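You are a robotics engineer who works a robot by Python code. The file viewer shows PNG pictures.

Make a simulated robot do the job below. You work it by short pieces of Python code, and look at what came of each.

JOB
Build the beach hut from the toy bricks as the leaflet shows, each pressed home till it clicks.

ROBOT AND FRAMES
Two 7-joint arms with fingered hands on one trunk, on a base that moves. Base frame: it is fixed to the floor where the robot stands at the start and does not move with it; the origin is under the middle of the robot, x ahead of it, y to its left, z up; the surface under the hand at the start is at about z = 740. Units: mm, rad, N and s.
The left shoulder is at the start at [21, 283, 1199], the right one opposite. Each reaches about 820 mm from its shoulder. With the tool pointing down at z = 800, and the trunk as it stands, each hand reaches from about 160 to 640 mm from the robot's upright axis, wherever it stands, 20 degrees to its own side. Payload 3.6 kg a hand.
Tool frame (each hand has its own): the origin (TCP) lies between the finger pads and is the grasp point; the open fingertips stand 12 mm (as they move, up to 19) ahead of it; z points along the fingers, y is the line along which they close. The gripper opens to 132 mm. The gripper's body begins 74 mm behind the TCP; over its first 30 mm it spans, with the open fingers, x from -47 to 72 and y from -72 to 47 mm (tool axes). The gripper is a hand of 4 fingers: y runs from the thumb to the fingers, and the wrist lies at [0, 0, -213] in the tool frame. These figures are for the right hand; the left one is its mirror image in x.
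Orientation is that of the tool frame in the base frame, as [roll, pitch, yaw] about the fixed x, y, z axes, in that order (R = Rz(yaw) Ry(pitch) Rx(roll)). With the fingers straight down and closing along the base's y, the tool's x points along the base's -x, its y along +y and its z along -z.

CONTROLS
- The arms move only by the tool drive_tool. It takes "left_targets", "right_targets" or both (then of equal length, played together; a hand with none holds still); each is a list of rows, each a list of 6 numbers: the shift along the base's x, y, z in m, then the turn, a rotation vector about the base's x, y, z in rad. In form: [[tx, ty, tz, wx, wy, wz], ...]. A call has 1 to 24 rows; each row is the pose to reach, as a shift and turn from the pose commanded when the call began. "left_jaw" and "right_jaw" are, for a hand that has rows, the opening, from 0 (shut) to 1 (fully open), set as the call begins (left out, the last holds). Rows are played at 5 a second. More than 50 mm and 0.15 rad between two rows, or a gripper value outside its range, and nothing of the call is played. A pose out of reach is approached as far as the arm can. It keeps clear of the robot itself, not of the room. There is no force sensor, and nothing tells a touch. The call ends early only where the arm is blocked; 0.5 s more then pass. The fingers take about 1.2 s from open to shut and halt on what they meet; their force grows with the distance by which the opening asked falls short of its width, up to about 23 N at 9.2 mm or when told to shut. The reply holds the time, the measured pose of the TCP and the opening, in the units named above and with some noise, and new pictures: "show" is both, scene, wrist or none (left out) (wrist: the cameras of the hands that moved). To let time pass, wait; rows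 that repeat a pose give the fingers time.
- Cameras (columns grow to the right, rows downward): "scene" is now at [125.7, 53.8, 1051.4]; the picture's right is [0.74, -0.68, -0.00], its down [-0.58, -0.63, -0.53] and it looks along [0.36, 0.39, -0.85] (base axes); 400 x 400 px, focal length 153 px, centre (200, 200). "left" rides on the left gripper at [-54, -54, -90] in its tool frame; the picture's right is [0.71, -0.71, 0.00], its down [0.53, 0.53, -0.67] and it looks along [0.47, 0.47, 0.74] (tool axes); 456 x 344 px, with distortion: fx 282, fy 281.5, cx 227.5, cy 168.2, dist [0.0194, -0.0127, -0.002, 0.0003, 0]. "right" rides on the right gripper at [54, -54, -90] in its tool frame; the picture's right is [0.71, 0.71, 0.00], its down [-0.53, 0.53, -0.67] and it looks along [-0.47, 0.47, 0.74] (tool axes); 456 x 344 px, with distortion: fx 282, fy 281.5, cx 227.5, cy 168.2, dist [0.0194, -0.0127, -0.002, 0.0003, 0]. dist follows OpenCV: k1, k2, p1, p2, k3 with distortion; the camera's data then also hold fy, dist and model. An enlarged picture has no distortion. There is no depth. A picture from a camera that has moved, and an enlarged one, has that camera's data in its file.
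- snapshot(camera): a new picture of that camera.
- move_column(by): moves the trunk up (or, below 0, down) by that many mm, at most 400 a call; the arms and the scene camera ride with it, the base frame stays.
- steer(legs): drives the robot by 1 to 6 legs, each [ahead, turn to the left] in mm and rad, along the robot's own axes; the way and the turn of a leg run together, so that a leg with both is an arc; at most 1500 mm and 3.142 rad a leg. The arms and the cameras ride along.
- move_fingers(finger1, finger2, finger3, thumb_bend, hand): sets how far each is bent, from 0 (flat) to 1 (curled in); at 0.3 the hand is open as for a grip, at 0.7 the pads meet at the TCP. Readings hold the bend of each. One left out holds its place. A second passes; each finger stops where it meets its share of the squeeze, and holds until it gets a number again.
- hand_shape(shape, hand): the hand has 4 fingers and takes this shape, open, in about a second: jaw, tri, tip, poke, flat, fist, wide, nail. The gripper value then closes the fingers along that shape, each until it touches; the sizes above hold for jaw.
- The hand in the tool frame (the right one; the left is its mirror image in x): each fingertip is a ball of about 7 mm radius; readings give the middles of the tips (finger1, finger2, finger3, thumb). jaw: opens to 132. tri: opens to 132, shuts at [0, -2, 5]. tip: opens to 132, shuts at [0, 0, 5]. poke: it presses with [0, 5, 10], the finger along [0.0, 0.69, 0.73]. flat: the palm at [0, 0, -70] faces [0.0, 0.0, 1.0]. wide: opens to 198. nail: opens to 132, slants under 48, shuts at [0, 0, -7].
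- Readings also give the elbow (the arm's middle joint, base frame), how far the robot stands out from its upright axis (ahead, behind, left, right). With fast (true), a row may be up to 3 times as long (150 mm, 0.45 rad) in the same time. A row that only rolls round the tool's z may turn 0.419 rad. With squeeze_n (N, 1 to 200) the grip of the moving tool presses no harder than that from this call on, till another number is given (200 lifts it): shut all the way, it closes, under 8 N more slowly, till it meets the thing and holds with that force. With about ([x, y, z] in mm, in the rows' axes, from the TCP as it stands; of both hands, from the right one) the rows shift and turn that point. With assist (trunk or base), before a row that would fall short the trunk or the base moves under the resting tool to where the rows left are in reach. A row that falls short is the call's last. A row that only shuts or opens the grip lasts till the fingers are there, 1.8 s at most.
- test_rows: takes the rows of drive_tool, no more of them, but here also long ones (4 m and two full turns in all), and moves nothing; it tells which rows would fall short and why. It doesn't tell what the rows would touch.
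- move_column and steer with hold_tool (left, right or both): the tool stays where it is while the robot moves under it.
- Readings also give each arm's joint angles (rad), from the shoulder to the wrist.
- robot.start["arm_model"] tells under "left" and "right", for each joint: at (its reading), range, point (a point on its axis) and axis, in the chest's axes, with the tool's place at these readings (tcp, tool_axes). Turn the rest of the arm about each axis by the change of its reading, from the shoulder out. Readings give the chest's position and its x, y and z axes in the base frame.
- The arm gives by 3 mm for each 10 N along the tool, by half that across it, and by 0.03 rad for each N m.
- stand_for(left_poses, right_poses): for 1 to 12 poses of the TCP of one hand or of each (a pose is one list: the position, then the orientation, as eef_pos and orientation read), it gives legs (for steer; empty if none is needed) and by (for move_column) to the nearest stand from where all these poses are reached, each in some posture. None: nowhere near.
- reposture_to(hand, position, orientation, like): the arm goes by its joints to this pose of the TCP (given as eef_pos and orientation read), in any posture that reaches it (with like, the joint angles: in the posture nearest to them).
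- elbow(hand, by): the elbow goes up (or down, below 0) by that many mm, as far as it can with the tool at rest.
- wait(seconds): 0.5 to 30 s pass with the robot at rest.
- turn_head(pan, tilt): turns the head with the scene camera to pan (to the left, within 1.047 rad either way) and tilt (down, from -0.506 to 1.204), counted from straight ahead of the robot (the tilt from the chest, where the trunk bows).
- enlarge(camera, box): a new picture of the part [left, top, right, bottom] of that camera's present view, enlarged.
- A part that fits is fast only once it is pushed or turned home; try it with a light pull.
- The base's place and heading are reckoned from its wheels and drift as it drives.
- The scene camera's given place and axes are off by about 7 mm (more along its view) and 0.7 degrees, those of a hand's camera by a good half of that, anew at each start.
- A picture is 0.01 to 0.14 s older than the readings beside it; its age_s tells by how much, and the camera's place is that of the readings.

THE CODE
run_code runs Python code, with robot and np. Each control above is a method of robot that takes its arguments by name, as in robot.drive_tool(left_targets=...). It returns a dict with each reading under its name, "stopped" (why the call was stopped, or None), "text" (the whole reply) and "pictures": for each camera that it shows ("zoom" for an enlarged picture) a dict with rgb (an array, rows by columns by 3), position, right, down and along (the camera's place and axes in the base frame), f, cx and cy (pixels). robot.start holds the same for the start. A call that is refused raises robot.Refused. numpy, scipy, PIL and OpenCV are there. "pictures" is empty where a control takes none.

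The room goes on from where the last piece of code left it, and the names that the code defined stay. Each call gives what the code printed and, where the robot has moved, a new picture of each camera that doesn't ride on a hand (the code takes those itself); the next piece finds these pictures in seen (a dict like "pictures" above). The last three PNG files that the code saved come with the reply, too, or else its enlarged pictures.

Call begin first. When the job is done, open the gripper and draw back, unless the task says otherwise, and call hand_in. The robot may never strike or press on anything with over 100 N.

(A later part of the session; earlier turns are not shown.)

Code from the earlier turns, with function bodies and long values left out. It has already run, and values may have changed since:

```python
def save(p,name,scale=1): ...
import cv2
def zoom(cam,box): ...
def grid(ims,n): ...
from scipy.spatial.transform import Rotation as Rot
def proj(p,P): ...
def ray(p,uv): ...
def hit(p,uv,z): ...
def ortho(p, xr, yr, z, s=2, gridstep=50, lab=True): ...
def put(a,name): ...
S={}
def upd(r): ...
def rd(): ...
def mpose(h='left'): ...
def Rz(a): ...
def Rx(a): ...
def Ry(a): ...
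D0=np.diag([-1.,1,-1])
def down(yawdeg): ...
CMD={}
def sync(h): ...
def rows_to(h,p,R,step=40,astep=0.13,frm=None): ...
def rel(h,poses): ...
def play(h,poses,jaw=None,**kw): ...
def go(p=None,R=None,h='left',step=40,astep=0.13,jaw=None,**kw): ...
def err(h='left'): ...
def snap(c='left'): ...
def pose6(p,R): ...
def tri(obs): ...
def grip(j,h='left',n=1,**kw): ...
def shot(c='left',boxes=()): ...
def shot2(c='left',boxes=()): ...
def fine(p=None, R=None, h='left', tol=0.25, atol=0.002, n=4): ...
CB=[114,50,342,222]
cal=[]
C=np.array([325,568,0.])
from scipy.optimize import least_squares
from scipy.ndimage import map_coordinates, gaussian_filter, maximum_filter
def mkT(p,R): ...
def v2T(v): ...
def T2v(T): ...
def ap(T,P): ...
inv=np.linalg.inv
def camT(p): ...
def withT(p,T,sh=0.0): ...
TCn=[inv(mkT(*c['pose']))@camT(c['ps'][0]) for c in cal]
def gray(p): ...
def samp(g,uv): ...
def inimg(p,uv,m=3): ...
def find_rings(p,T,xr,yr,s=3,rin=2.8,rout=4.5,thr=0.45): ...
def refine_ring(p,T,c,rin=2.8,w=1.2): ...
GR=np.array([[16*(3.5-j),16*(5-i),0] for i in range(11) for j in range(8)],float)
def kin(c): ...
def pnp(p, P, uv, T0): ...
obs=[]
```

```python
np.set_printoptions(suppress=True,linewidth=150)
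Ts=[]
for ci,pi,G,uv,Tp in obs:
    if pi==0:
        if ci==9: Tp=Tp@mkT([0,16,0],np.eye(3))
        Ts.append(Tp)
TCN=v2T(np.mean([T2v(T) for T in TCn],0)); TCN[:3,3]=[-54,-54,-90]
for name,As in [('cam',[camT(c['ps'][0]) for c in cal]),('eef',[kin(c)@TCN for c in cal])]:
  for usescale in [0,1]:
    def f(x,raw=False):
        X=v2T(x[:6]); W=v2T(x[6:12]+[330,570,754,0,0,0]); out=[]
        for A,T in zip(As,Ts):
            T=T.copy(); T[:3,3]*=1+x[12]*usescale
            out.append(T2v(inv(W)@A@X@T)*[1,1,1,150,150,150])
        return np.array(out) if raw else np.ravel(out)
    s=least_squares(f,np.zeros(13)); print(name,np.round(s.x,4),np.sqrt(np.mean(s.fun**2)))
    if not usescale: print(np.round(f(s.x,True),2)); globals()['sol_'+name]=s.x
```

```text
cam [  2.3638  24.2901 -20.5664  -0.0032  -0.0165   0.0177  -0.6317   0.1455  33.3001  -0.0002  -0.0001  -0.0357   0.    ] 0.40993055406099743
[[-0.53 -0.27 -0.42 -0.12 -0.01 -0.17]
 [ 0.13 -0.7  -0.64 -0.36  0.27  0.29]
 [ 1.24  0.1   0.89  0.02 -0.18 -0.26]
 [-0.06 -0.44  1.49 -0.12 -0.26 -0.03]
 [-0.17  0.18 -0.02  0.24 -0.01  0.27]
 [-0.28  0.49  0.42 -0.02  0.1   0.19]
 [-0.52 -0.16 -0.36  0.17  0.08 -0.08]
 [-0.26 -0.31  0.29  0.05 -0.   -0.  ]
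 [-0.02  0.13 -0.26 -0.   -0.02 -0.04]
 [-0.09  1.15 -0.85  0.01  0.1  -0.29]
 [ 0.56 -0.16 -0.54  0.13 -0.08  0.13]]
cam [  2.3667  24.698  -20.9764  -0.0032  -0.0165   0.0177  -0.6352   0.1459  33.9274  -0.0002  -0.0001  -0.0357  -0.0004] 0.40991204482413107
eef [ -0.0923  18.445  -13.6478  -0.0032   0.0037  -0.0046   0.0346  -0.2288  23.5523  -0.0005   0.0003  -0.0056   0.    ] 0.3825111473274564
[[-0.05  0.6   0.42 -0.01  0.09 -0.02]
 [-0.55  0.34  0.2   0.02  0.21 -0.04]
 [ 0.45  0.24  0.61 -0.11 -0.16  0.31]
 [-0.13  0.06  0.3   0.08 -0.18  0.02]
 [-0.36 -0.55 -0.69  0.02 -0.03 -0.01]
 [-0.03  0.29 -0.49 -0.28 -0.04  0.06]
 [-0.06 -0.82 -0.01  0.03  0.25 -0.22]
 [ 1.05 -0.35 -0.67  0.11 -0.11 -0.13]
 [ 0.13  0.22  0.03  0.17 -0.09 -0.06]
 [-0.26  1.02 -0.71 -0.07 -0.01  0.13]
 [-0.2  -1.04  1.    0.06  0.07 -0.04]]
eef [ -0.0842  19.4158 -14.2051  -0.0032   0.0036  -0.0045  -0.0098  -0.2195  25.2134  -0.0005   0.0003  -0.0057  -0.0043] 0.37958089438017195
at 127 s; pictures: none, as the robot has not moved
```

```python
n0=len(cal)
for dp,R in [([-10,10,830],down(90)),([-10,10,830],Rx(0.4)@down(90)),([-10,10,830],Rx(-0.4)@down(90)),([-10,0,830],Ry(-0.4)@down(90)),([-10,0,830],Ry(-0.45)@down(0)),
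             ([-10,0,830],Rx(0.4)@down(0)),([-10,0,830],Rx(-0.4)@down(0)),([-10,0,830],Ry(-0.4)@down(-90)),([-10,0,830],Rx(0.4)@down(-90)),([-10,0,830],Rx(-0.35)@down(-90))]:
    t=robot.test_rows(left_targets=rel('left',[(C+dp,R)]))['text']
    if not t.startswith('every'): print('skip',t[:200]); continue
    go(C+dp,R); cal.append(shot2('left',[CB])); print(np.round(S['left_joint angles'],2),err())
go(C+[-20,0,900],down(0))
Xc=v2T(sol_cam[:6]); W0=v2T(sol_cam[6:12]+[330,570,754,0,0,0])
def plate_fit(p,Tp,G=GR,thr=0.7):
    # Tp: stud-top frame in camera frame (guess)
    pc=withT(p,np.eye(4))
    pk=find_rings(pc,Tp,(G[:,0].min()-10,G[:,0].max()+10),(G[:,1].min()-10,G[:,1].max()+10),thr=thr)
    out=[refine_ring(pc,Tp,k) for k in pk]
    P=np.array([o[0] for o in out if o[2]<0.14]); uv=proj(pc,ap(Tp,P))
    for it in range(3):
        Gp=proj(pc,ap(Tp,G)); D=np.linalg.norm(uv[:,None]-Gp[None],axis=-1)
        m=D.min(1)<[9,3,1.5][it]*p['f']/282; idx=D.argmin(1)[m]
        Tp,e=pnp(p,G[idx],uv[m],Tp)
    return Tp,m.sum(),e
Ts=Ts[:n0]
Xe=v2T([0,0,0,0,0,0.]); 
for c in cal[n0:]:
    p=c['ps'][0]
    best=None
    for dx in [-4,0,4]:
      for dy in [-4,0,4]:
        try: o=plate_fit(p,inv(camT(p))@mkT([330+dx,570+dy,755.5],Rz(-0.012)))
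        except Exception as ex: continue
        if best is None or o[1]>best[1]: best=o
    Ts.append(best[0]); print(best[1:],np.round(T2v(camT(p)@best[0]),3))
```

```text
[ 0.88  0.55 -1.08  1.69 -2.13  1.59  1.01] (array([-0.5, -0.9, -0.9]), array([0.002 , 0.0006, 0.0048]))
[ 1.07  0.38 -1.34  1.55 -2.18  1.8   1.19] (array([ 0.8, -0.3, -0.1]), array([ 0.004 , -0.0015,  0.0012]))
[ 0.76  0.71 -0.99  1.69 -1.85  1.25  0.77] (array([ 0.2, -1.2, -0.9]), array([ 0.002 , -0.0024,  0.0008]))
[ 0.79  0.63 -1.2   1.97 -2.58  1.44  1.25] (array([-0.6, -1. , -0.1]), array([-0.004 ,  0.0004,  0.0048]))
[ 1.16  0.7  -1.65  2.   -2.52  1.21  0.07] (array([-0.7, -1.5, -0.2]), array([-0.0032, -0.    , -0.001 ]))
[ 1.32  0.38 -1.66  1.53 -1.9   1.54 -0.25] (array([ 0.9, -0.5,  0.4]), array([-0.0034, -0.    ,  0.0036]))
[ 1.03  0.79 -1.37  1.69 -1.66  0.96 -0.73] (array([ 0.3, -0.4,  0.9]), array([-0.0016,  0.005 ,  0.0006]))
[ 1.3   0.67 -1.78  1.97 -2.42  1.12 -1.44] (array([1.3, 0. , 0.3]), array([ 0.001 , -0.0016,  0.0042]))
[ 1.43  0.35 -1.79  1.52 -1.79  1.43 -1.79] (array([ 2. ,  0.3, -0.6]), array([-0.002 , -0.0005, -0.002 ]))
[ 1.17  0.79 -1.55  1.71 -1.62  0.87 -2.22] (array([ 0.8, -0.2, -0.7]), array([-0.002 , -0.0034,  0.0014]))
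numpy/_core/fromnumeric.py:3860: RuntimeWarning: Mean of empty slice.
  return _methods._mean(a, axis=axis, dtype=dtype,
numpy/_core/_methods.py:144: RuntimeWarning: invalid value encountered in scalar divide
  ret = ret.dtype.type(ret / rcount)
(np.int64(61), np.float64(0.06924554572491398)) [332.504 574.511 754.061   0.003  -0.003  -0.011]
(np.int64(72), np.float64(0.06403764603692022)) [333.858 573.032 757.336   0.004  -0.006  -0.012]
(np.int64(49), np.float64(0.07776722936576204)) [333.192 575.234 753.094   0.003   0.001  -0.011]
(np.int64(73), np.float64(0.07359849489749296)) [330.133 573.704 756.396  -0.001  -0.003  -0.01 ]
(np.int64(73), np.float64(0.06258058122022972)) [331.457 567.123 756.841  -0.006  -0.003  -0.013]
(np.int64(46), np.float64(0.0602919726182144)) [334.233 564.924 751.972  -0.002  -0.006  -0.014]
(np.int64(72), np.float64(0.07618175088489072)) [333.011 569.032 756.15   -0.003  -0.001  -0.011]
(np.int64(59), np.float64(0.07483546662925322)) [324.742 566.22  753.822  -0.005   0.001  -0.013]
(np.int64(59), np.float64(0.07180380441022952)) [326.652 565.237 753.564  -0.001   0.     -0.01 ]
(np.int64(80), np.float64(0.06298278867952346)) [326.189 567.687 756.117  -0.002   0.004  -0.013]
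at 159 s; pictures: scene, 270_zoom.png, 276_zoom.png, 282_zoom.png
```

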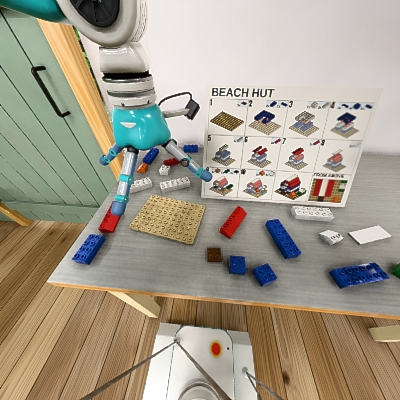

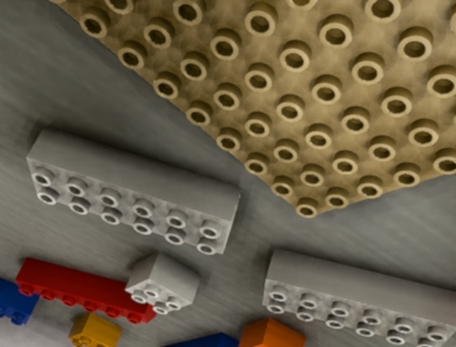

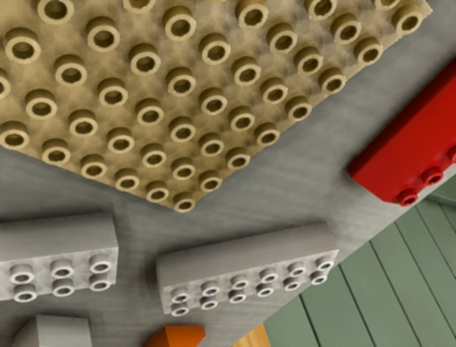

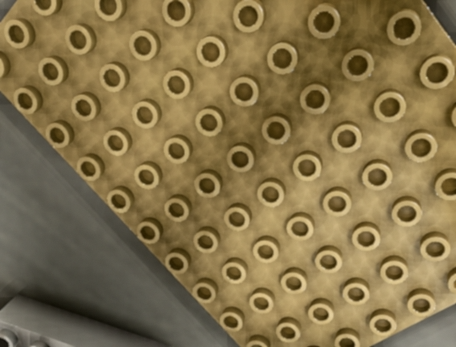

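```python
def avgT(A,B,w=0.5): return A@v2T(T2v(inv(A)@B)*w)
SOL={}
for name,As in [('cam',[camT(c['ps'][0]) for c in cal]),('eef',[kin(c)@TCN for c in cal]),('avg',[avgT(camT(c['ps'][0]),kin(c)@TCN) for c in cal])]:
  for usescale in [0,1]:
    def f(x,raw=False):
        X=v2T(x[:6]); W=v2T(x[6:12]+[330,570,754,0,0,0]); out=[]
        for A,T in zip(As,Ts):
            T=T.copy(); T[:3,3]*=1+x[12]*usescale
            out.append(T2v(inv(W)@A@X@T)*[1,1,1,300,300,300])
        return np.array(out) if raw else np.ravel(out)
    s=least_squares(f,np.zeros(13)); print(name,np.round(s.x,4),np.round(np.sqrt(np.mean(f(s.x,True)**2,0)),2))
    if not usescale: SOL[name]=s.x
print(np.round(f(SOL['avg'],True),2))
put(np.zeros((8,8,3),'u1'),'a.png')
```

```text
cam [ 1.0069  0.3832  6.2458 -0.0034 -0.0054  0.0056 -0.5179  0.2797 -2.8239  0.0001 -0.0003 -0.019   0.    ] [0.55 0.46 0.76 0.28 0.27 0.31]
cam [ 1.0036  0.4103  7.0159 -0.0034 -0.0054  0.0056 -0.6082  0.2906 -2.3418  0.0001 -0.0003 -0.019  -0.0068] [0.53 0.5  0.73 0.28 0.27 0.31]
eef [ 0.9663  0.1619  6.5345 -0.0035 -0.0059  0.0062 -0.1072 -0.271  -3.721  -0.0003  0.0001 -0.02    0.    ] [0.5  0.74 0.49 0.28 0.32 0.29]
eef [ 0.965   0.1721  6.8282 -0.0035 -0.0059  0.0062 -0.1416 -0.2668 -3.5374 -0.0003  0.0001 -0.02   -0.0026] [0.51 0.73 0.49 0.28 0.32 0.29]
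avg [ 0.9865  0.2706  6.3925 -0.0035 -0.0056  0.0059 -0.3124  0.0044 -3.2754 -0.0001 -0.0001 -0.0195  0.    ] [0.4  0.46 0.46 0.22 0.25 0.19]
avg [ 0.9842  0.2895  6.9213 -0.0035 -0.0056  0.0059 -0.3744  0.012  -2.9439 -0.0001 -0.0001 -0.0195 -0.0047] [0.39 0.47 0.44 0.22 0.26 0.19]
[[-0.27  0.28  0.14 -0.19  0.21 -0.22]
 [-0.25 -0.13 -0.07 -0.4   0.62  0.21]
 [ 0.87  0.2   0.89 -0.11 -0.24  0.01]
 [-0.1  -0.19  1.03 -0.06 -0.4  -0.06]
 [-0.25 -0.14 -0.22  0.25  0.    0.22]
 [-0.21  0.26  0.11 -0.35  0.2   0.2 ]
 [-0.45 -0.49 -0.05  0.08  0.46 -0.34]
 [ 0.28 -0.4  -0.05 -0.   -0.02 -0.17]
 [-0.03  0.08  0.03  0.01 -0.01 -0.13]
 [-0.13  0.99 -0.64 -0.21  0.12 -0.2 ]
 [ 0.2  -0.72  0.37  0.06 -0.    0.05]
 [-0.58  0.19 -1.   -0.01 -0.2   0.41]
 [ 0.67  0.82  0.12  0.45  0.12  0.04]
 [ 0.04  0.07 -0.34  0.43 -0.02  0.07]
 [-0.58 -0.28  0.2   0.21 -0.3   0.09]
 [-0.12 -0.78  0.02 -0.31 -0.03 -0.23]
 [ 0.62 -0.46 -0.84  0.19 -0.13 -0.21]
 [-0.34  0.14  0.38 -0.02  0.01 -0.06]
 [-0.09  0.57  0.12  0.06 -0.31  0.19]
 [ 0.21  0.39 -0.09  0.04  0.24  0.13]
 [ 0.51 -0.41 -0.1  -0.11 -0.34  0.01]]
at 159 s; pictures: a.png
```

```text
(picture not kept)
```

```python
XL=v2T(SOL['avg'][:6]); TC=TCN@XL
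WP=v2T(SOL['avg'][6:12]+[330,570,754,0,0,0])
print(np.round(TC,4))
def toolT(p):
    # best estimate of the tool pose for a left picture (needs fresh S)
    return avgT(camT(p)@inv(TCN),mkT(*mpose('left')))
def meas_plate():
    p=snap(); Tt=toolT(p)
    Tp,n,e=plate_fit(p,inv(Tt@TC)@WP)
    return WP@inv(TC@Tp),Tt
go([320,570,800],down(0)); rd()
T0,Tt0=meas_plate(); c0=CMD['left'][0].copy()
for d,st in [([0,0,0],40),([0.5,0,0],40),([0.5,0,0],40),([-1,0,0],40),([0,0.5,0],40),([0,0.5,0],40),([0,-1,0],40),([0,0,-2],40),([0,0,-10],2),([0,0,-10],2),([0,0,22],40),([0,0,-22],3),([0,0,10],3),([2,2,0],3),([-2,-2,0],3)]:
    go(CMD['left'][0]+d,step=st); rd()
    T,Tt=meas_plate()
    print(np.round(CMD['left'][0]-c0,1),'true-cmd',np.round(T[:3,3]-T0[:3,3]-(CMD['left'][0]-c0),2),np.round(Rot.from_matrix(T[:3,:3]@T0[:3,:3].T).as_rotvec()*1000,1),'read-true',np.round(Tt[:3,3]-T[:3,3],2), np.round(mpose()[0]-T[:3,3],2))
put(np.zeros((8,8,3),'u1'),'a.png')
```

```text
[[  0.713    0.5198   0.4705 -50.1382]
 [ -0.7012   0.5286   0.4784 -51.5335]
 [ -0.      -0.6711   0.7414 -85.4269]
 [  0.       0.       0.       1.    ]]
[0. 0. 0.] true-cmd [0.14 0.11 0.24] [-0.3 -0.1  0.4] read-true [-0.22 -0.07  0.23] [ 0.82 -0.83  0.16]
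[0.5 0.  0. ] true-cmd [-0.4   0.08  0.18] [0.1 0.1 0.3] read-true [-0.23 -0.09  0.24] [ 0.76 -0.9   0.22]
[1. 0. 0.] true-cmd [ 0.1  -0.87  0.34] [ 0.  -0.3  0.2] read-true [ 0.18 -0.58 -0.27] [ 0.47 -1.75 -0.24]
[0. 0. 0.] true-cmd [-0.18 -1.23  0.46] [0.1 0.  0.3] read-true [ 0.17 -0.37 -0.46] [ 0.44 -1.49 -0.06]
[0.  0.5 0. ] true-cmd [-0.14 -1.75  0.47] [0.  0.  0.3] read-true [ 0.23 -0.35 -0.42] [ 0.5  -1.47  0.03]
[0. 1. 0.] true-cmd [-0.14 -2.3   0.49] [ 0.  -0.   0.3] read-true [ 0.24 -0.35 -0.44] [ 0.5  -1.41  0.02]
[0. 0. 0.] true-cmd [-1.1  -2.76  0.64] [ 0.4 -0.2  0. ] read-true [-0.74 -0.64 -0.16] [-0.64 -1.46 -0.43]
[ 0.  0. -2.] true-cmd [-0.89 -2.78  1.37] [ 0.1 -0.1  0.1] read-true [ 0.12 -0.81 -0.49] [ 0.35 -1.74 -0.27]
[  0.   0. -12.] true-cmd [-0.43 -2.93  1.94] [-0.2 -0.2  0.1] read-true [-0.63 -0.36  0.58] [ 0.29 -0.79 -0.34]
[  0.   0. -22.] true-cmd [ 0.07 -3.15  1.25] [ 0.1  0.  -0. ] read-true [0.54 0.   0.16] [ 1.4  -0.56 -0.24]
[0. 0. 0.] true-cmd [ 0.79 -1.9   0.46] [-0.1 -0.3  0.4] read-true [1.   0.51 0.59] [1.67 0.88 0.24]
[  0.   0. -22.] true-cmd [-0.26 -2.94  0.86] [-0.1  0.1  0.1] read-true [ 0.27 -0.18  0.24] [ 0.42 -0.38  0.14]
[  0.   0. -12.] true-cmd [ 0.96 -3.21  0.82] [-0.2 -0.2  0.4] read-true [ 0.06 -0.26 -0.32] [ 0.61 -0.21 -0.32]
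[  2.   2. -12.] true-cmd [ 0.44 -3.87  1.  ] [-0.  -0.3  0.4] read-true [-0.31  0.21 -0.21] [ 0.62 -0.15 -0.3 ]
[  0.   0. -12.] true-cmd [ 0.37 -2.97  1.48] [-0.  -0.2  0.6] read-true [0.12 0.44 0.32] [-0.01  0.46  0.33]
at 178 s; pictures: scene, a.png
```

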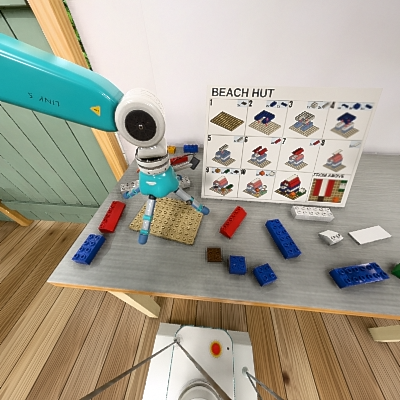

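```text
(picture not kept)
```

```python
def now():
    rd(); return mkT(*mpose('left'))
def mv(T,step=40,astep=0.13,**kw):
    # free move: from the measured pose to T
    sync('left'); r=go(T[:3,3],T[:3,:3],step=step,astep=astep,**kw); return r
def mvp(p,R=None,**kw):
    return mv(mkT(p,mpose()[1] if R is None else R),**kw)
def shift(d,step=10,**kw): return go(CMD['left'][0]+np.asarray(d,float),step=step,**kw)
def yawof(T): return np.arctan2(T[1,0],T[0,0])
def blank(): put(np.zeros((8,8,3),'u1'),'z.png')
mvp([325,575,830],down(0))
upd(robot.hand_shape(shape='jaw',hand='left')); grip(50/132); rd(); print(S['left_fingertips'])
Tg=WP@mkT([0,8,0],D0)
mv(mkT([0,0,30],np.eye(3))@Tg); rd()
mv(mkT([0,0,20],np.eye(3))@Tg); rd()
Tt,Tr=meas_plate(); print(np.round(T2v(inv(Tg)@Tt),3))
d=Tg[:3,3]+[0,0,8.6]-Tt[:3,3]; shift(d,step=4); rd()
Tt,Tr=meas_plate(); print(np.round(T2v(inv(Tg)@Tt),3),S['left_fingertips'])
save(snap(),'l.png',2)
```

```text
[[-30.4, 0.3, 4.6], [-0.5, 31.4, 5.1], [30.9, 0.0, 4.7], [0.2, -31.8, 5.3]]
[  0.835  -0.107 -20.376   0.     -0.      0.003]
[-0.073  0.143 -8.795  0.     0.     0.003] [[-30.4, 0.3, 4.6], [-0.5, 31.4, 5.1], [30.9, 0.0, 4.7], [0.2, -31.8, 5.3]]
at 187 s; pictures: scene, l.png
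```

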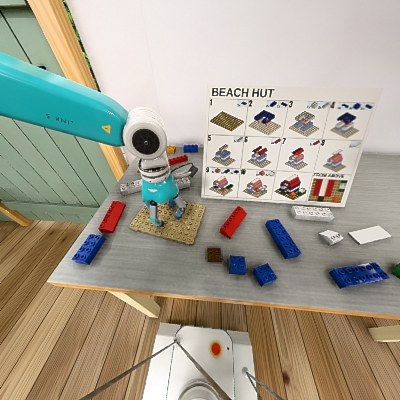

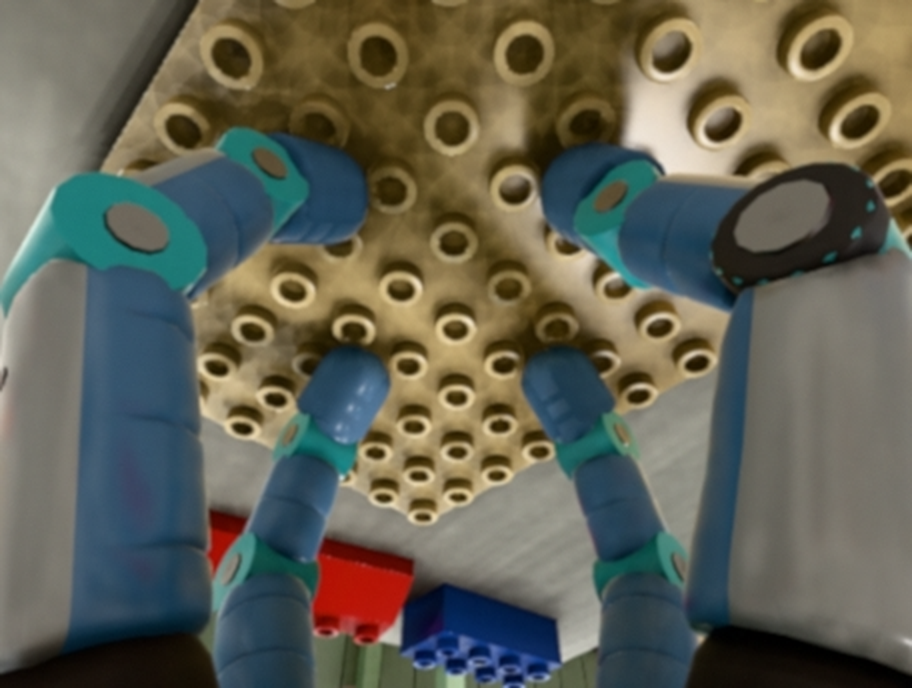

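```python
def replate(guess=None):
    global WP
    p=snap(); Tt=toolT(p)
    Tp,n,e=plate_fit(p,inv(Tt@TC)@(WP if guess is None else guess))
    WP=Tt@TC@Tp; return n,round(e,2),np.round(T2v(WP),3)
rel0=inv(Tt)@WP
shift([-6,0,0],step=2); rd(); print(replate(),err(),S['left_fingertips'])
rel0=inv(mkT(*mpose()))@WP
shift([-14,0,0],step=3); rd(); print(replate(mkT(*mpose())@rel0),err(),S['left_fingertips'])
save(snap(),'l.png',2)
```

```text
(np.int64(37), np.float64(0.15), array([326.028, 568.579, 751.534,  -0.001,   0.001,  -0.026])) (array([-0.08, -1.99,  1.45]), array([-0.0005,  0.0021, -0.0051])) [[-30.4, 0.3, 4.6], [-0.5, 31.4, 5.1], [30.9, 0.0, 4.7], [0.2, -31.8, 5.3]]
(np.int64(37), np.float64(0.11), array([310.413, 568.253, 751.033,  -0.001,   0.   ,  -0.033])) (array([-1.28, -0.99,  0.45]), array([-0.0005,  0.0001, -0.0051])) [[-30.4, 0.3, 4.6], [-0.5, 31.4, 5.1], [31.9, 0.4, 5.2], [0.0, -32.8, 5.0]]
at 190 s; pictures: scene, l.png
```

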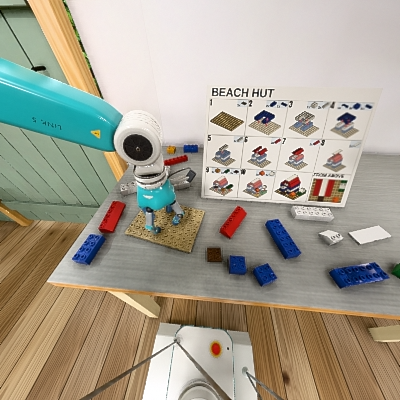

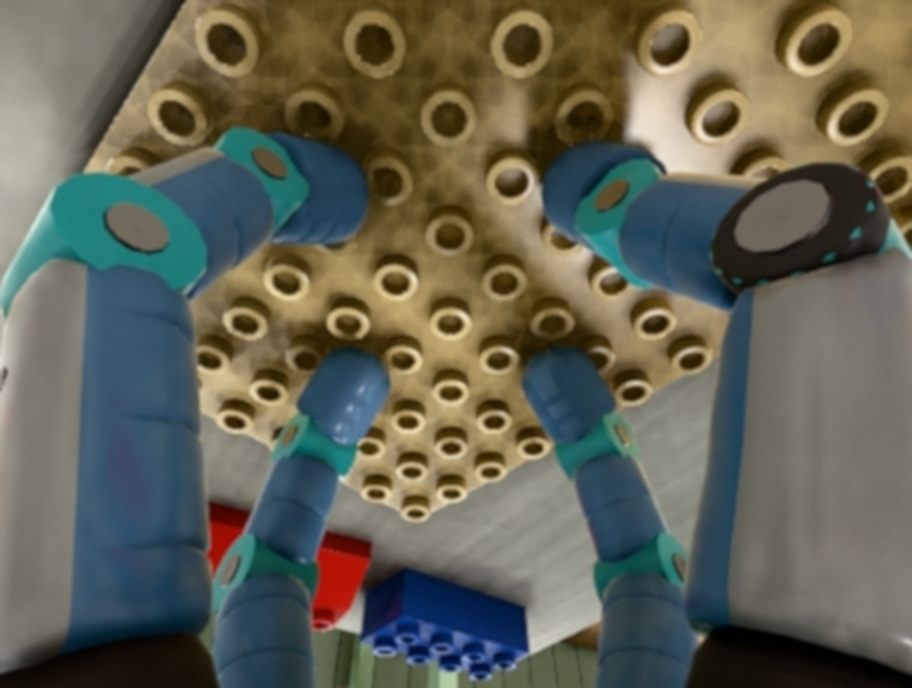

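```python
rel0=inv(mkT(*mpose()))@WP
go(CMD['left'][0]+[-43,-3,0],Rz(0.03)@CMD['left'][1],step=4); rd(); print(replate(mkT(*mpose())@rel0),err())
shift([0,0,20],step=5); rd(); print(replate())
upd(robot.hand_shape(shape='tip',hand='left'))
mvp([235,650,860],down(0)); rd()
pl=shot('left',[CB]); 
save(pl['ps'][0],'l.png',2); save(pl['ps'][1],'a.png',2)
```

```text
(np.int64(34), np.float64(0.14), array([270.528, 566.432, 751.521,   0.   ,  -0.   ,  -0.001])) (array([ 0.62, -0.59,  1.75]), array([ 0.0017,  0.0031, -0.0089]))
(np.int64(38), np.float64(0.07), array([270.689, 565.983, 751.37 ,  -0.002,  -0.001,  -0.002]))
at 198 s; pictures: scene, l.png, a.png
```

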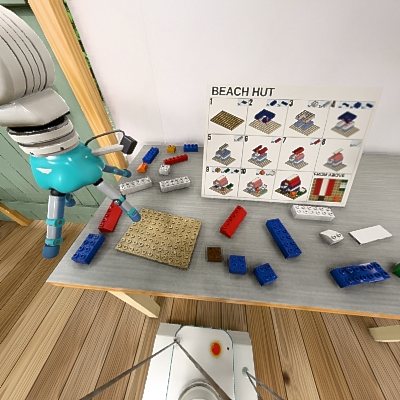

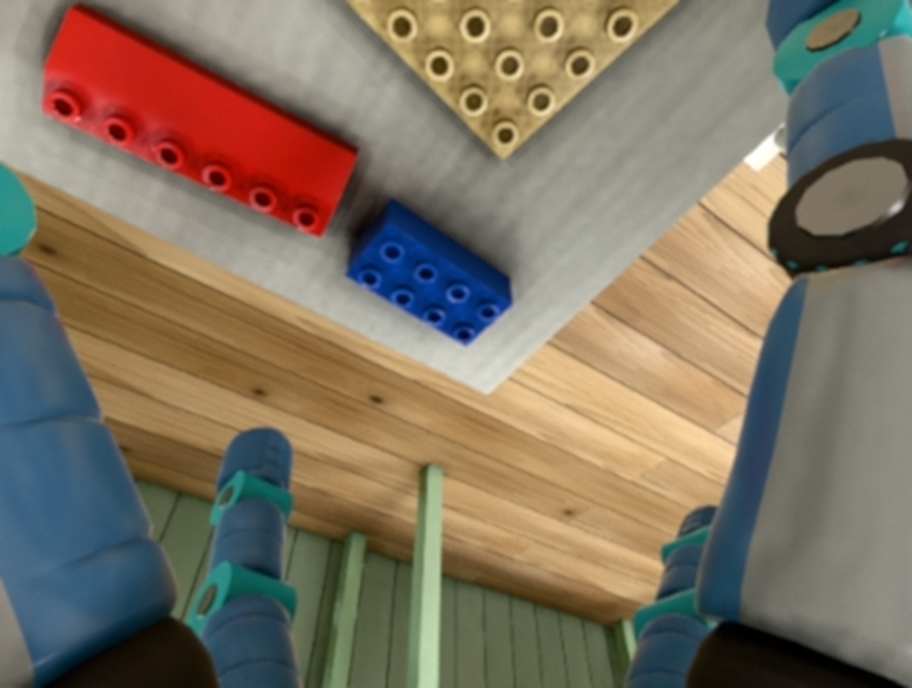

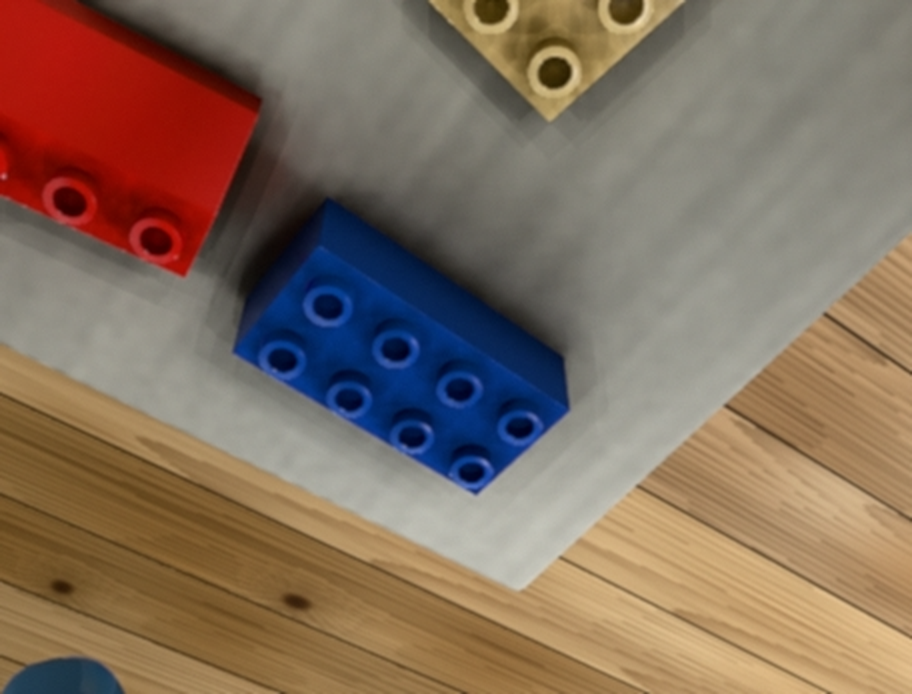

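```python
SH=4.4; BH=19.2; PH=6.4; LIP=3.4; GAP=0.1
def model(kind,n,m=2,H=None):
    H=H or (PH if kind in('plate','tile') else BH)
    a=8*n-GAP; b=8*m-GAP
    prof=[(-b,0),(b,0),(b,H),(0,H),(-b,LIP)] if kind=='slope' else [(-b,0),(b,0),(b,H),(-b,H)]
    k=len(prof); V=np.array([[s*a,y,z] for s in(-1,1) for y,z in prof],float)
    N=[]
    for i in range(k):
        d=np.subtract(prof[(i+1)%k],prof[i]); nn=np.array([0,d[1],-d[0]],float); N.append(nn/np.linalg.norm(nn))
    E=[]
    for i in range(k):
        E.append((V[i],V[k+i],N[i-1],N[i]))
        for s in(0,1): E.append((V[s*k+i],V[s*k+(i+1)%k],N[i],np.array([2*s-1.,0,0])))
    planes=[(N[i],N[i]@V[i]) for i in range(k)]+[(np.array([1.,0,0]),a),(np.array([-1.,0,0]),a)]
    ys=[8] if kind=='slope' else [16*(j-(m-1)/2) for j in range(m)]
    st=np.array([[16*(i-(n-1)/2),y,H+SH] for i in range(n) for y in ys]) if kind!='tile' else np.zeros((0,3))
    if kind=='arch': E=[e for e in E if not(e[0][2]==0 and e[1][2]==0 and e[0][0]!=e[1][0])]
    return dict(kind=kind,n=n,m=m,H=H,V=V,E=E,planes=planes,studs=st)
def blocked(o,P,M,T,mar=0.0,eps=0.5):
    # does the segment o->P (camera frame) pass through the solid M at T
    Ti=inv(T); o=ap(Ti,o); d=ap(Ti,P)-o; L=np.linalg.norm(d,axis=-1)
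    t0=np.zeros(len(d)); t1=1-eps/L
    for n_,c_ in M['planes']:
        den=d@n_; num=c_+mar-o@n_
        t=num/np.where(abs(den)<1e-9,1e-9,den)
        t0=np.where(den<0,np.maximum(t0,t),t0); t1=np.where(den>=0,np.minimum(t1,t),t1)
    return t0<t1
def segdist(a0,a1,b0,b1,n=12):
    # distance from segments a0->a1[i] to the segment b0->b1 (sampled)
    B=b0+np.linspace(0,1,n)[:,None]*(b1-b0); d=a1-a0
    t=np.clip(((B-a0)@d.T)/(d*d).sum(1),0,1)
    return np.linalg.norm(a0+t[...,None]*d[None]-B[:,None],axis=-1).min(0)
def finger_chain(tip,ax,thumb=False):
    r=tip@ax; zz=tip[2]; L=[44,30,13.5]; k=0.0 if thumb else 0.7
    def fk(q):
        a=[q[0],q[0]-q[1],q[0]-q[1]*(1+k)]; P=[np.array([33.,-68])]
        for l,t in zip(L,a): P.append(P[-1]+l*np.array([np.sin(t),np.cos(t)]))
        return np.array(P)
    s=least_squares(lambda q:fk(q)[-1]-[r,zz],[0.4,0.8],bounds=([-2,0],[2,3]))
    return [ax*p[0]+[0,0,p[1]] for p in fk(s.x)]
AXS=[np.array(a,float) for a in([-1,0,0],[0,1,0],[1,0,0],[0,-1,0])]
def finger_caps(tips=None):
    tips=S['left_fingertips'] if tips is None else tips; out=[]
    for i,t in enumerate(tips):
        c=finger_chain(np.array(t,float),AXS[i],i==3)
        out+=[(c[0],c[1],10),(c[1],c[2],9),(c[2],c[3],8.5)]
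    return out
def visible(P,occ=(),caps=(),mar=0.3):
    o=np.zeros(3); ok=np.ones(len(P),bool)
    for M,T in occ: ok&=~blocked(o,P,M,T,mar=-0.3,eps=0.8)
    for a,b,r in caps: ok&=segdist(o,P,a,b)>r+mar
    return ok
def camcaps(): 
    Ti=inv(TC); return [(ap(Ti,a),ap(Ti,b),r) for a,b,r in finger_caps()]
def gmax(p):
    if '_m' not in p:
        f=p['rgb'].astype(np.float32); p['_m']=0.5*f.max(2)+0.5*f.mean(2)
    return p['_m']
def ring_at(pc,T,c,w=3.0,thr=0.6):
    Tc=T@mkT(c,np.eye(3)); pc['_g']=gmax(pc)
    pk=find_rings(pc,Tc,(-w-5.5,w+5.6),(-w-5.5,w+5.6),thr=thr)
    if len(pk)==0: return None
    pk=pk[np.hypot(pk[:,0],pk[:,1])<w]
    if len(pk)==0: return None
    k=pk[pk[:,2].argmax()]
    cc,r,e=refine_ring(pc,Tc,k)
    if e>0.16 or not 2.4<r<3.3: return None
    return proj(pc,ap(Tc,cc))
def edge_samples(M,T,sp=2.5):
    o=inv(T)[:3,3]; P=[];D=[]
    for a,b,n1,n2 in M['E']:
        v=o-(a+b)/2; v/=np.linalg.norm(v)
        if max(n1@v,n2@v)<0.08: continue
        L=np.linalg.norm(b-a)
        if L<5: continue
        for t in np.linspace(1.5/L,1-1.5/L,max(2,int(L/sp))): P.append(a+t*(b-a));D.append((b-a)/L)
    return np.array(P),np.array(D)
def edge_find(pc,T,P,D,wmm):
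    Pc=ap(T,P); uv=proj(pc,Pc); t=proj(pc,ap(T,P+D*0.5))-uv; t/=np.linalg.norm(t,axis=1,keepdims=True); n=np.c_[-t[:,1],t[:,0]]
    w=np.maximum(wmm*pc['f']/Pc[:,2].mean(),2.5); s=np.arange(-w,w+0.01,0.25)
    if '_f' not in pc: pc['_f']=np.sqrt(pc['rgb'].astype(np.float32)+8)*16
    v=0
    for k in(-1.5,0,1.5):
        q=uv[:,None]+n[:,None]*s[None,:,None]+t[:,None]*k
        v=v+np.stack([samp(pc['_f'][...,c],q) for c in range(3)],-1)/3
    g=np.linalg.norm(gaussian_filter(v,[0,2.5,0],order=[0,1,0],mode='nearest'),axis=-1)*4
    gw=g*np.exp(-(s/w)**2*0.8); i=gw.argmax(1); ii=np.arange(len(P))
    for _ in range(6):
        l=np.maximum(i-1,0); r=np.minimum(i+1,len(s)-1); i=np.where(g[ii,l]>g[ii,i],l,np.where(g[ii,r]>g[ii,i],r,i))
    ok=(g[ii,i]>2.0)&(i>0)&(i<len(s)-1)&inimg(pc,uv,4)
    return uv+n*s[i][:,None],n,ok,g[ii,i]
def cams(ps): return [p.setdefault('_pc',withT(p,np.eye(4))) for p in ps]
def fit_obj(ps,T,M,occ=(),caps=(),dof=range(6),ws=(3.5,1.5,0.7),edges=True,we=0.5,prior=None,studs=None,selfocc=True):
    pcs=cams(ps); dof=list(dof); T00=T.copy()
    st=M['studs'] if studs is None else studs
    for w in ws:
        oc=list(occ)+([(M,T)] if selfocc and M is not None else [])
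        R_=[];E_=[]
        if len(st):
            vis=np.ones(len(st),bool)
            for off in([3,0,0],[-3,0,0],[0,3,0],[0,-3,0]): vis&=visible(ap(T,st+off),oc,caps,mar=-0.5)
        if edges:
            P,D=edge_samples(M,T); sc_=[(ap(T,s-[0,0,3]),ap(T,s-[0,0,2]),5.5) for s in M['studs']]
            v=visible(ap(T,P),oc,list(caps)+sc_,mar=0.5); P=P[v];D=D[v]
        for pc in pcs:
            if len(st):
                for c in st[vis&inimg(pc,proj(pc,ap(T,st)),4)]:
                    uv=ring_at(pc,T,c,max(w,1.0))
                    if uv is not None: R_.append((pc,c,uv))
            if edges and len(P):
                uv,n,ok,g=edge_find(pc,T,P,D,w); E_.append((pc,P[ok],uv[ok],n[ok]))
        grp=[(pc,np.array([r[1] for r in R_ if r[0] is pc]),np.array([r[2] for r in R_ if r[0] is pc])) for pc in pcs]; grp=[g for g in grp if len(g[1])]
        z0=ap(T,st.mean(0) if len(st) else np.zeros(3))[2]
        def f(x,parts=False):
            v=np.zeros(6); v[dof]=x; Tx=T@v2T(v)
            a=[((proj(pc,ap(Tx,c))-uv)*z0/pc['f']*min(1,(pc['f']/560)**0.5)*2).ravel() for pc,c,uv in grp]
            b=[((proj(pc,ap(Tx,P_))-uv)*n).sum(1)*z0/pc['f']*we*min(1,(pc['f']/560)**0.5) for pc,P_,uv,n in E_]
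            if parts: return a,b
            pr=[T2v(inv(T00)@Tx)*(1e-3 if prior is None else np.array(prior))]
            return np.concatenate(a+b+pr)
        s=least_squares(f,np.zeros(len(dof)),loss='cauchy',f_scale=max(0.1,w*0.2))
        a,b=f(s.x,True); v=np.zeros(6); v[dof]=s.x; T=T@v2T(v)
    a=np.concatenate(a+[[]]);b=np.concatenate(b+[[]])
    return T,dict(nr=len(a)//2,er=round(float(np.sqrt(np.mean(a**2))/2),3) if len(a) else None,ne=len(b),ee=round(float(np.median(abs(b))/we),3) if len(b) else None)
def overlay(p,items,scale=2,caps=()):
    pc=cams([p])[0]; im=cv2.resize(p['rgb'],None,fx=scale,fy=scale,interpolation=cv2.INTER_CUBIC)
    f=lambda P:np.round(np.clip(((proj(pc,P)+0.5)*scale-0.5),-2e4,2e4)*16).astype(np.int32)
    th=np.linspace(0,2*np.pi,20)
    for M,T,col in items:
        o=inv(T)[:3,3]
        for a,b,n1,n2 in M['E']:
            v=o-(a+b)/2
            if max(n1@v,n2@v)>0: cv2.polylines(im,[f(ap(T,np.linspace(a,b,6)))],False,col,1,cv2.LINE_AA,4)
        for s in M['studs']: cv2.polylines(im,[f(ap(T,s+2.9*np.c_[np.cos(th),np.sin(th),0*th]))],False,col,1,cv2.LINE_AA,4)
    for a,b,r in caps: cv2.polylines(im,[f(np.linspace(a,b,4))],False,(255,128,0),1,cv2.LINE_AA,4)
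    return im
ZT=740.0
Wc=avgT(camT(pl['ps'][0])@inv(TCN),kin(pl))@TC
put(ortho(withT(pl['ps'][0],Wc),(130,350),(640,780),ZT+BH+SH,4,10),'b.png')
```

```text
at 198 s; pictures: b.png
```

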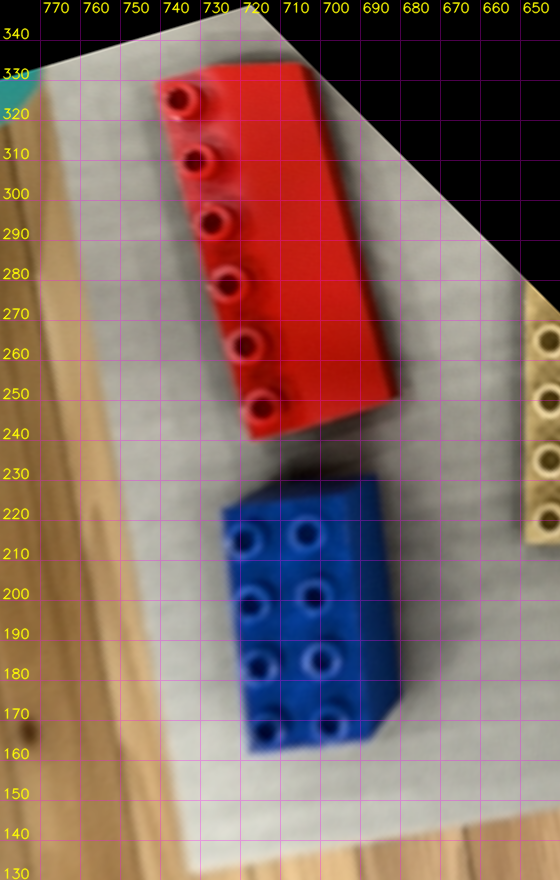

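```python
def T2(x,y,yawdeg,z=None): return mkT([x,y,ZT if z is None else z],Rz(np.radians(yawdeg)))
def show(T): 
    v=T2v(T); e=Rot.from_matrix(T[:3,:3]).as_euler('xyz',degrees=True); return np.round(np.r_[v[:3],e],2)
M24=model('brick',4);M26=model('brick',6);M22=model('brick',2);MS6=model('slope',6);MS2=model('slope',2);MA=model('arch',6);MT=model('tile',6);MP=model('plate',2)
its=[]
for M,T in[(M24,T2(191.5,708.5,6.5)),(MS6,T2(288.5,717,15))]:
    for dof in([0,1,5],range(6)):
        Tc,i=fit_obj(pl['ps'],inv(Wc)@T,M,caps=camcaps(),dof=dof); print(show(Wc@Tc),i)
    its.append((M,Tc,(0,255,0)))
put(overlay(pl['ps'][0],its,3,camcaps()),'a.png'); put(overlay(pl['ps'][1],its,3),'b.png')
```

```text
[191.62 708.71 740.     0.     0.     6.49] {'nr': 16, 'er': 0.094, 'ne': 230, 'ee': 0.297}
[190.91 709.86 738.59   1.03   0.22   6.65] {'nr': 16, 'er': 0.14, 'ne': 234, 'ee': 0.144}
[288.61 717.41 740.     0.     0.    14.86] {'nr': 8, 'er': 0.07, 'ne': 225, 'ee': 0.394}
[288.92 715.16 741.44  -4.48   0.92  15.55] {'nr': 8, 'er': 0.071, 'ne': 218, 'ee': 0.237}
at 198 s; pictures: a.png, b.png
```

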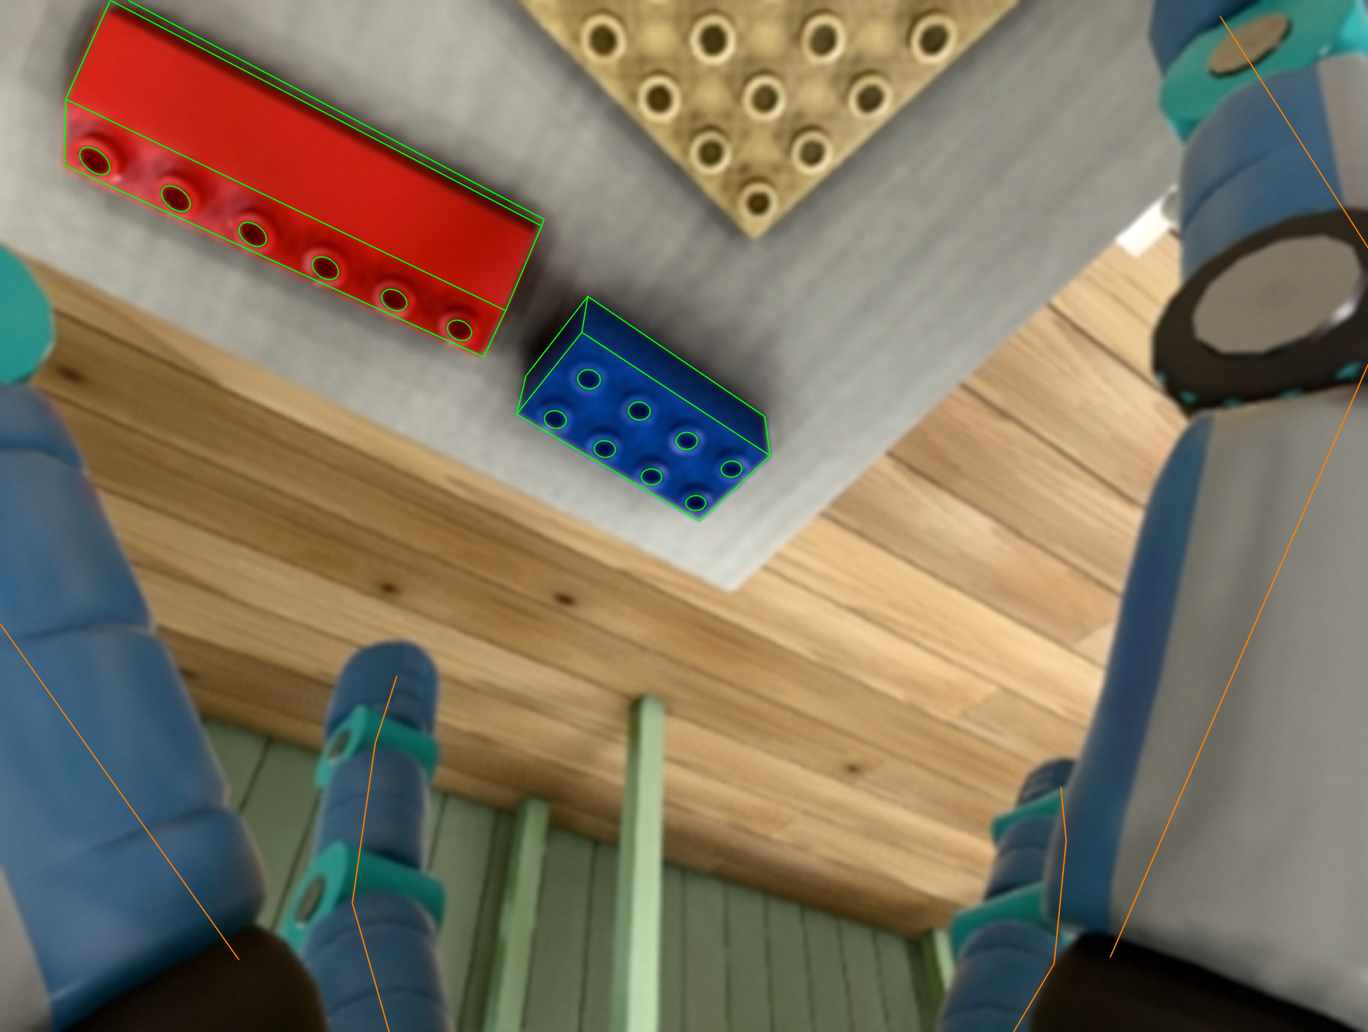

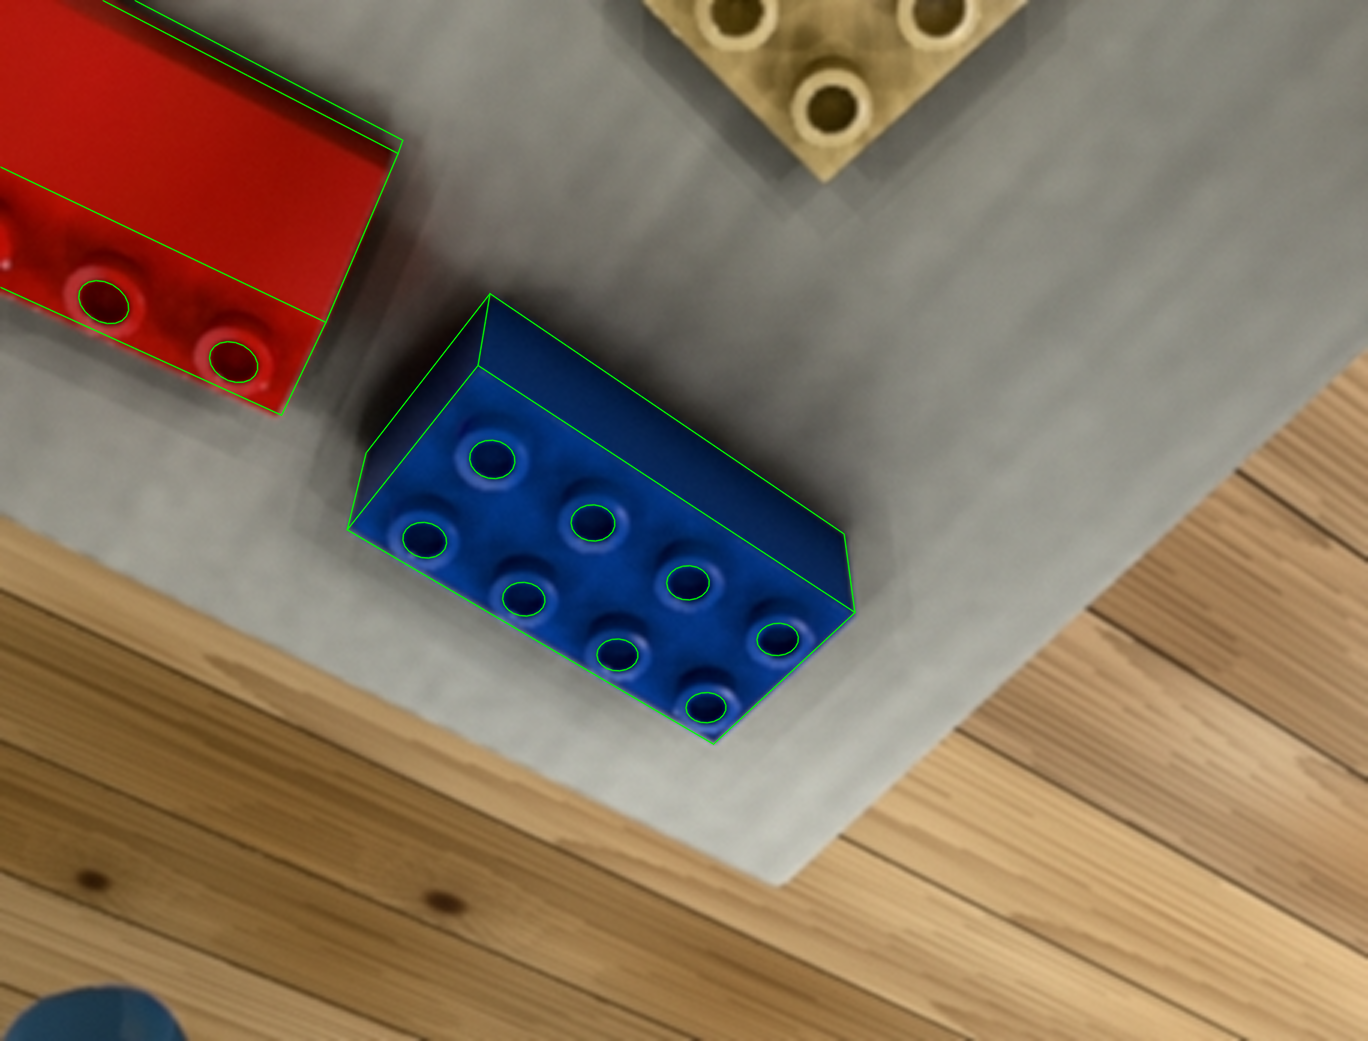

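```python
def bend(r): return float(0.3+(73-r)/165)
def fing(half=None,side=None,**kw):
    a={}
    if half is not None: a.update(finger2=bend(half+7),thumb_bend=bend(half+7))
    if side is not None: a.update(finger1=side,finger3=side)
    a.update(kw)
    return upd(robot.move_fingers(hand='left',**a))
def box_for(P,pad=12,minw=90):
    uv=proj(PCL,P); lo=uv.min(0)-pad; hi=uv.max(0)+pad; c=(lo+hi)/2; w=min(456,max(hi[0]-lo[0],(hi[1]-lo[1])*456/344,minw)); h=w*344/456
    l=np.clip(c[0]-w/2,0,456-w); t=np.clip(c[1]-h/2,0,344-h)
    return [int(l),int(t),int(l+w),int(t+h)]
PCL=withT(pl['ps'][0],np.eye(4))
def look(pts_world=(),pts_tool=(),boxes=()):
    rd(); p=snap(); Tt=toolT(p); Wc=Tt@TC
    bs=list(boxes)+[box_for(ap(inv(Wc),P)) for P in pts_world]+[box_for(ap(inv(TC),P)) for P in pts_tool]
    return dict(ps=[p]+[zoom('left',b) for b in bs],Tt=Tt,Wc=Wc,caps=camcaps(),tips=S['left_fingertips'])
B={'b24a':[M24,T2(191.6,708.7,6.5)],'r1':[MS6,T2(288.6,717.4,14.9)]}
def up(z): return mkT([0,0,z],np.eye(3))
fing(half=26,side=0.0); fing(side=0.0)
M,T=B['b24a']; G=T@mkT([0,0,18],D0)
mv(up(60)@G); mv(up(22)@G)
L=look([ap(T,M['V'])]); print(S['left_fingertips'],S['left_joint angles'])
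Tc,i=fit_obj(L['ps'],inv(L['Wc'])@T,M,caps=L['caps'],edges=False); print(show(L['Wc']@Tc),i)
put(overlay(L['ps'][1],[(M,Tc,(0,255,0))],3),'b.png'); put(overlay(L['ps'][0],[(M,Tc,(0,255,0))],2,L['caps']),'a.png')
```

```text
[[-97.8, -0.1, -11.1], [0.0, 33.0, 5.6], [98.4, 0.1, -10.7], [0.8, -32.5, 4.9]] [1.002, 1.091, -1.682, 2.058, -2.124, 1.03, -0.286]
[190.62 707.88 741.05  -0.18  -0.11   6.54] {'nr': 16, 'er': 0.05, 'ne': 0, 'ee': None}
at 203 s; pictures: scene, b.png, a.png
```

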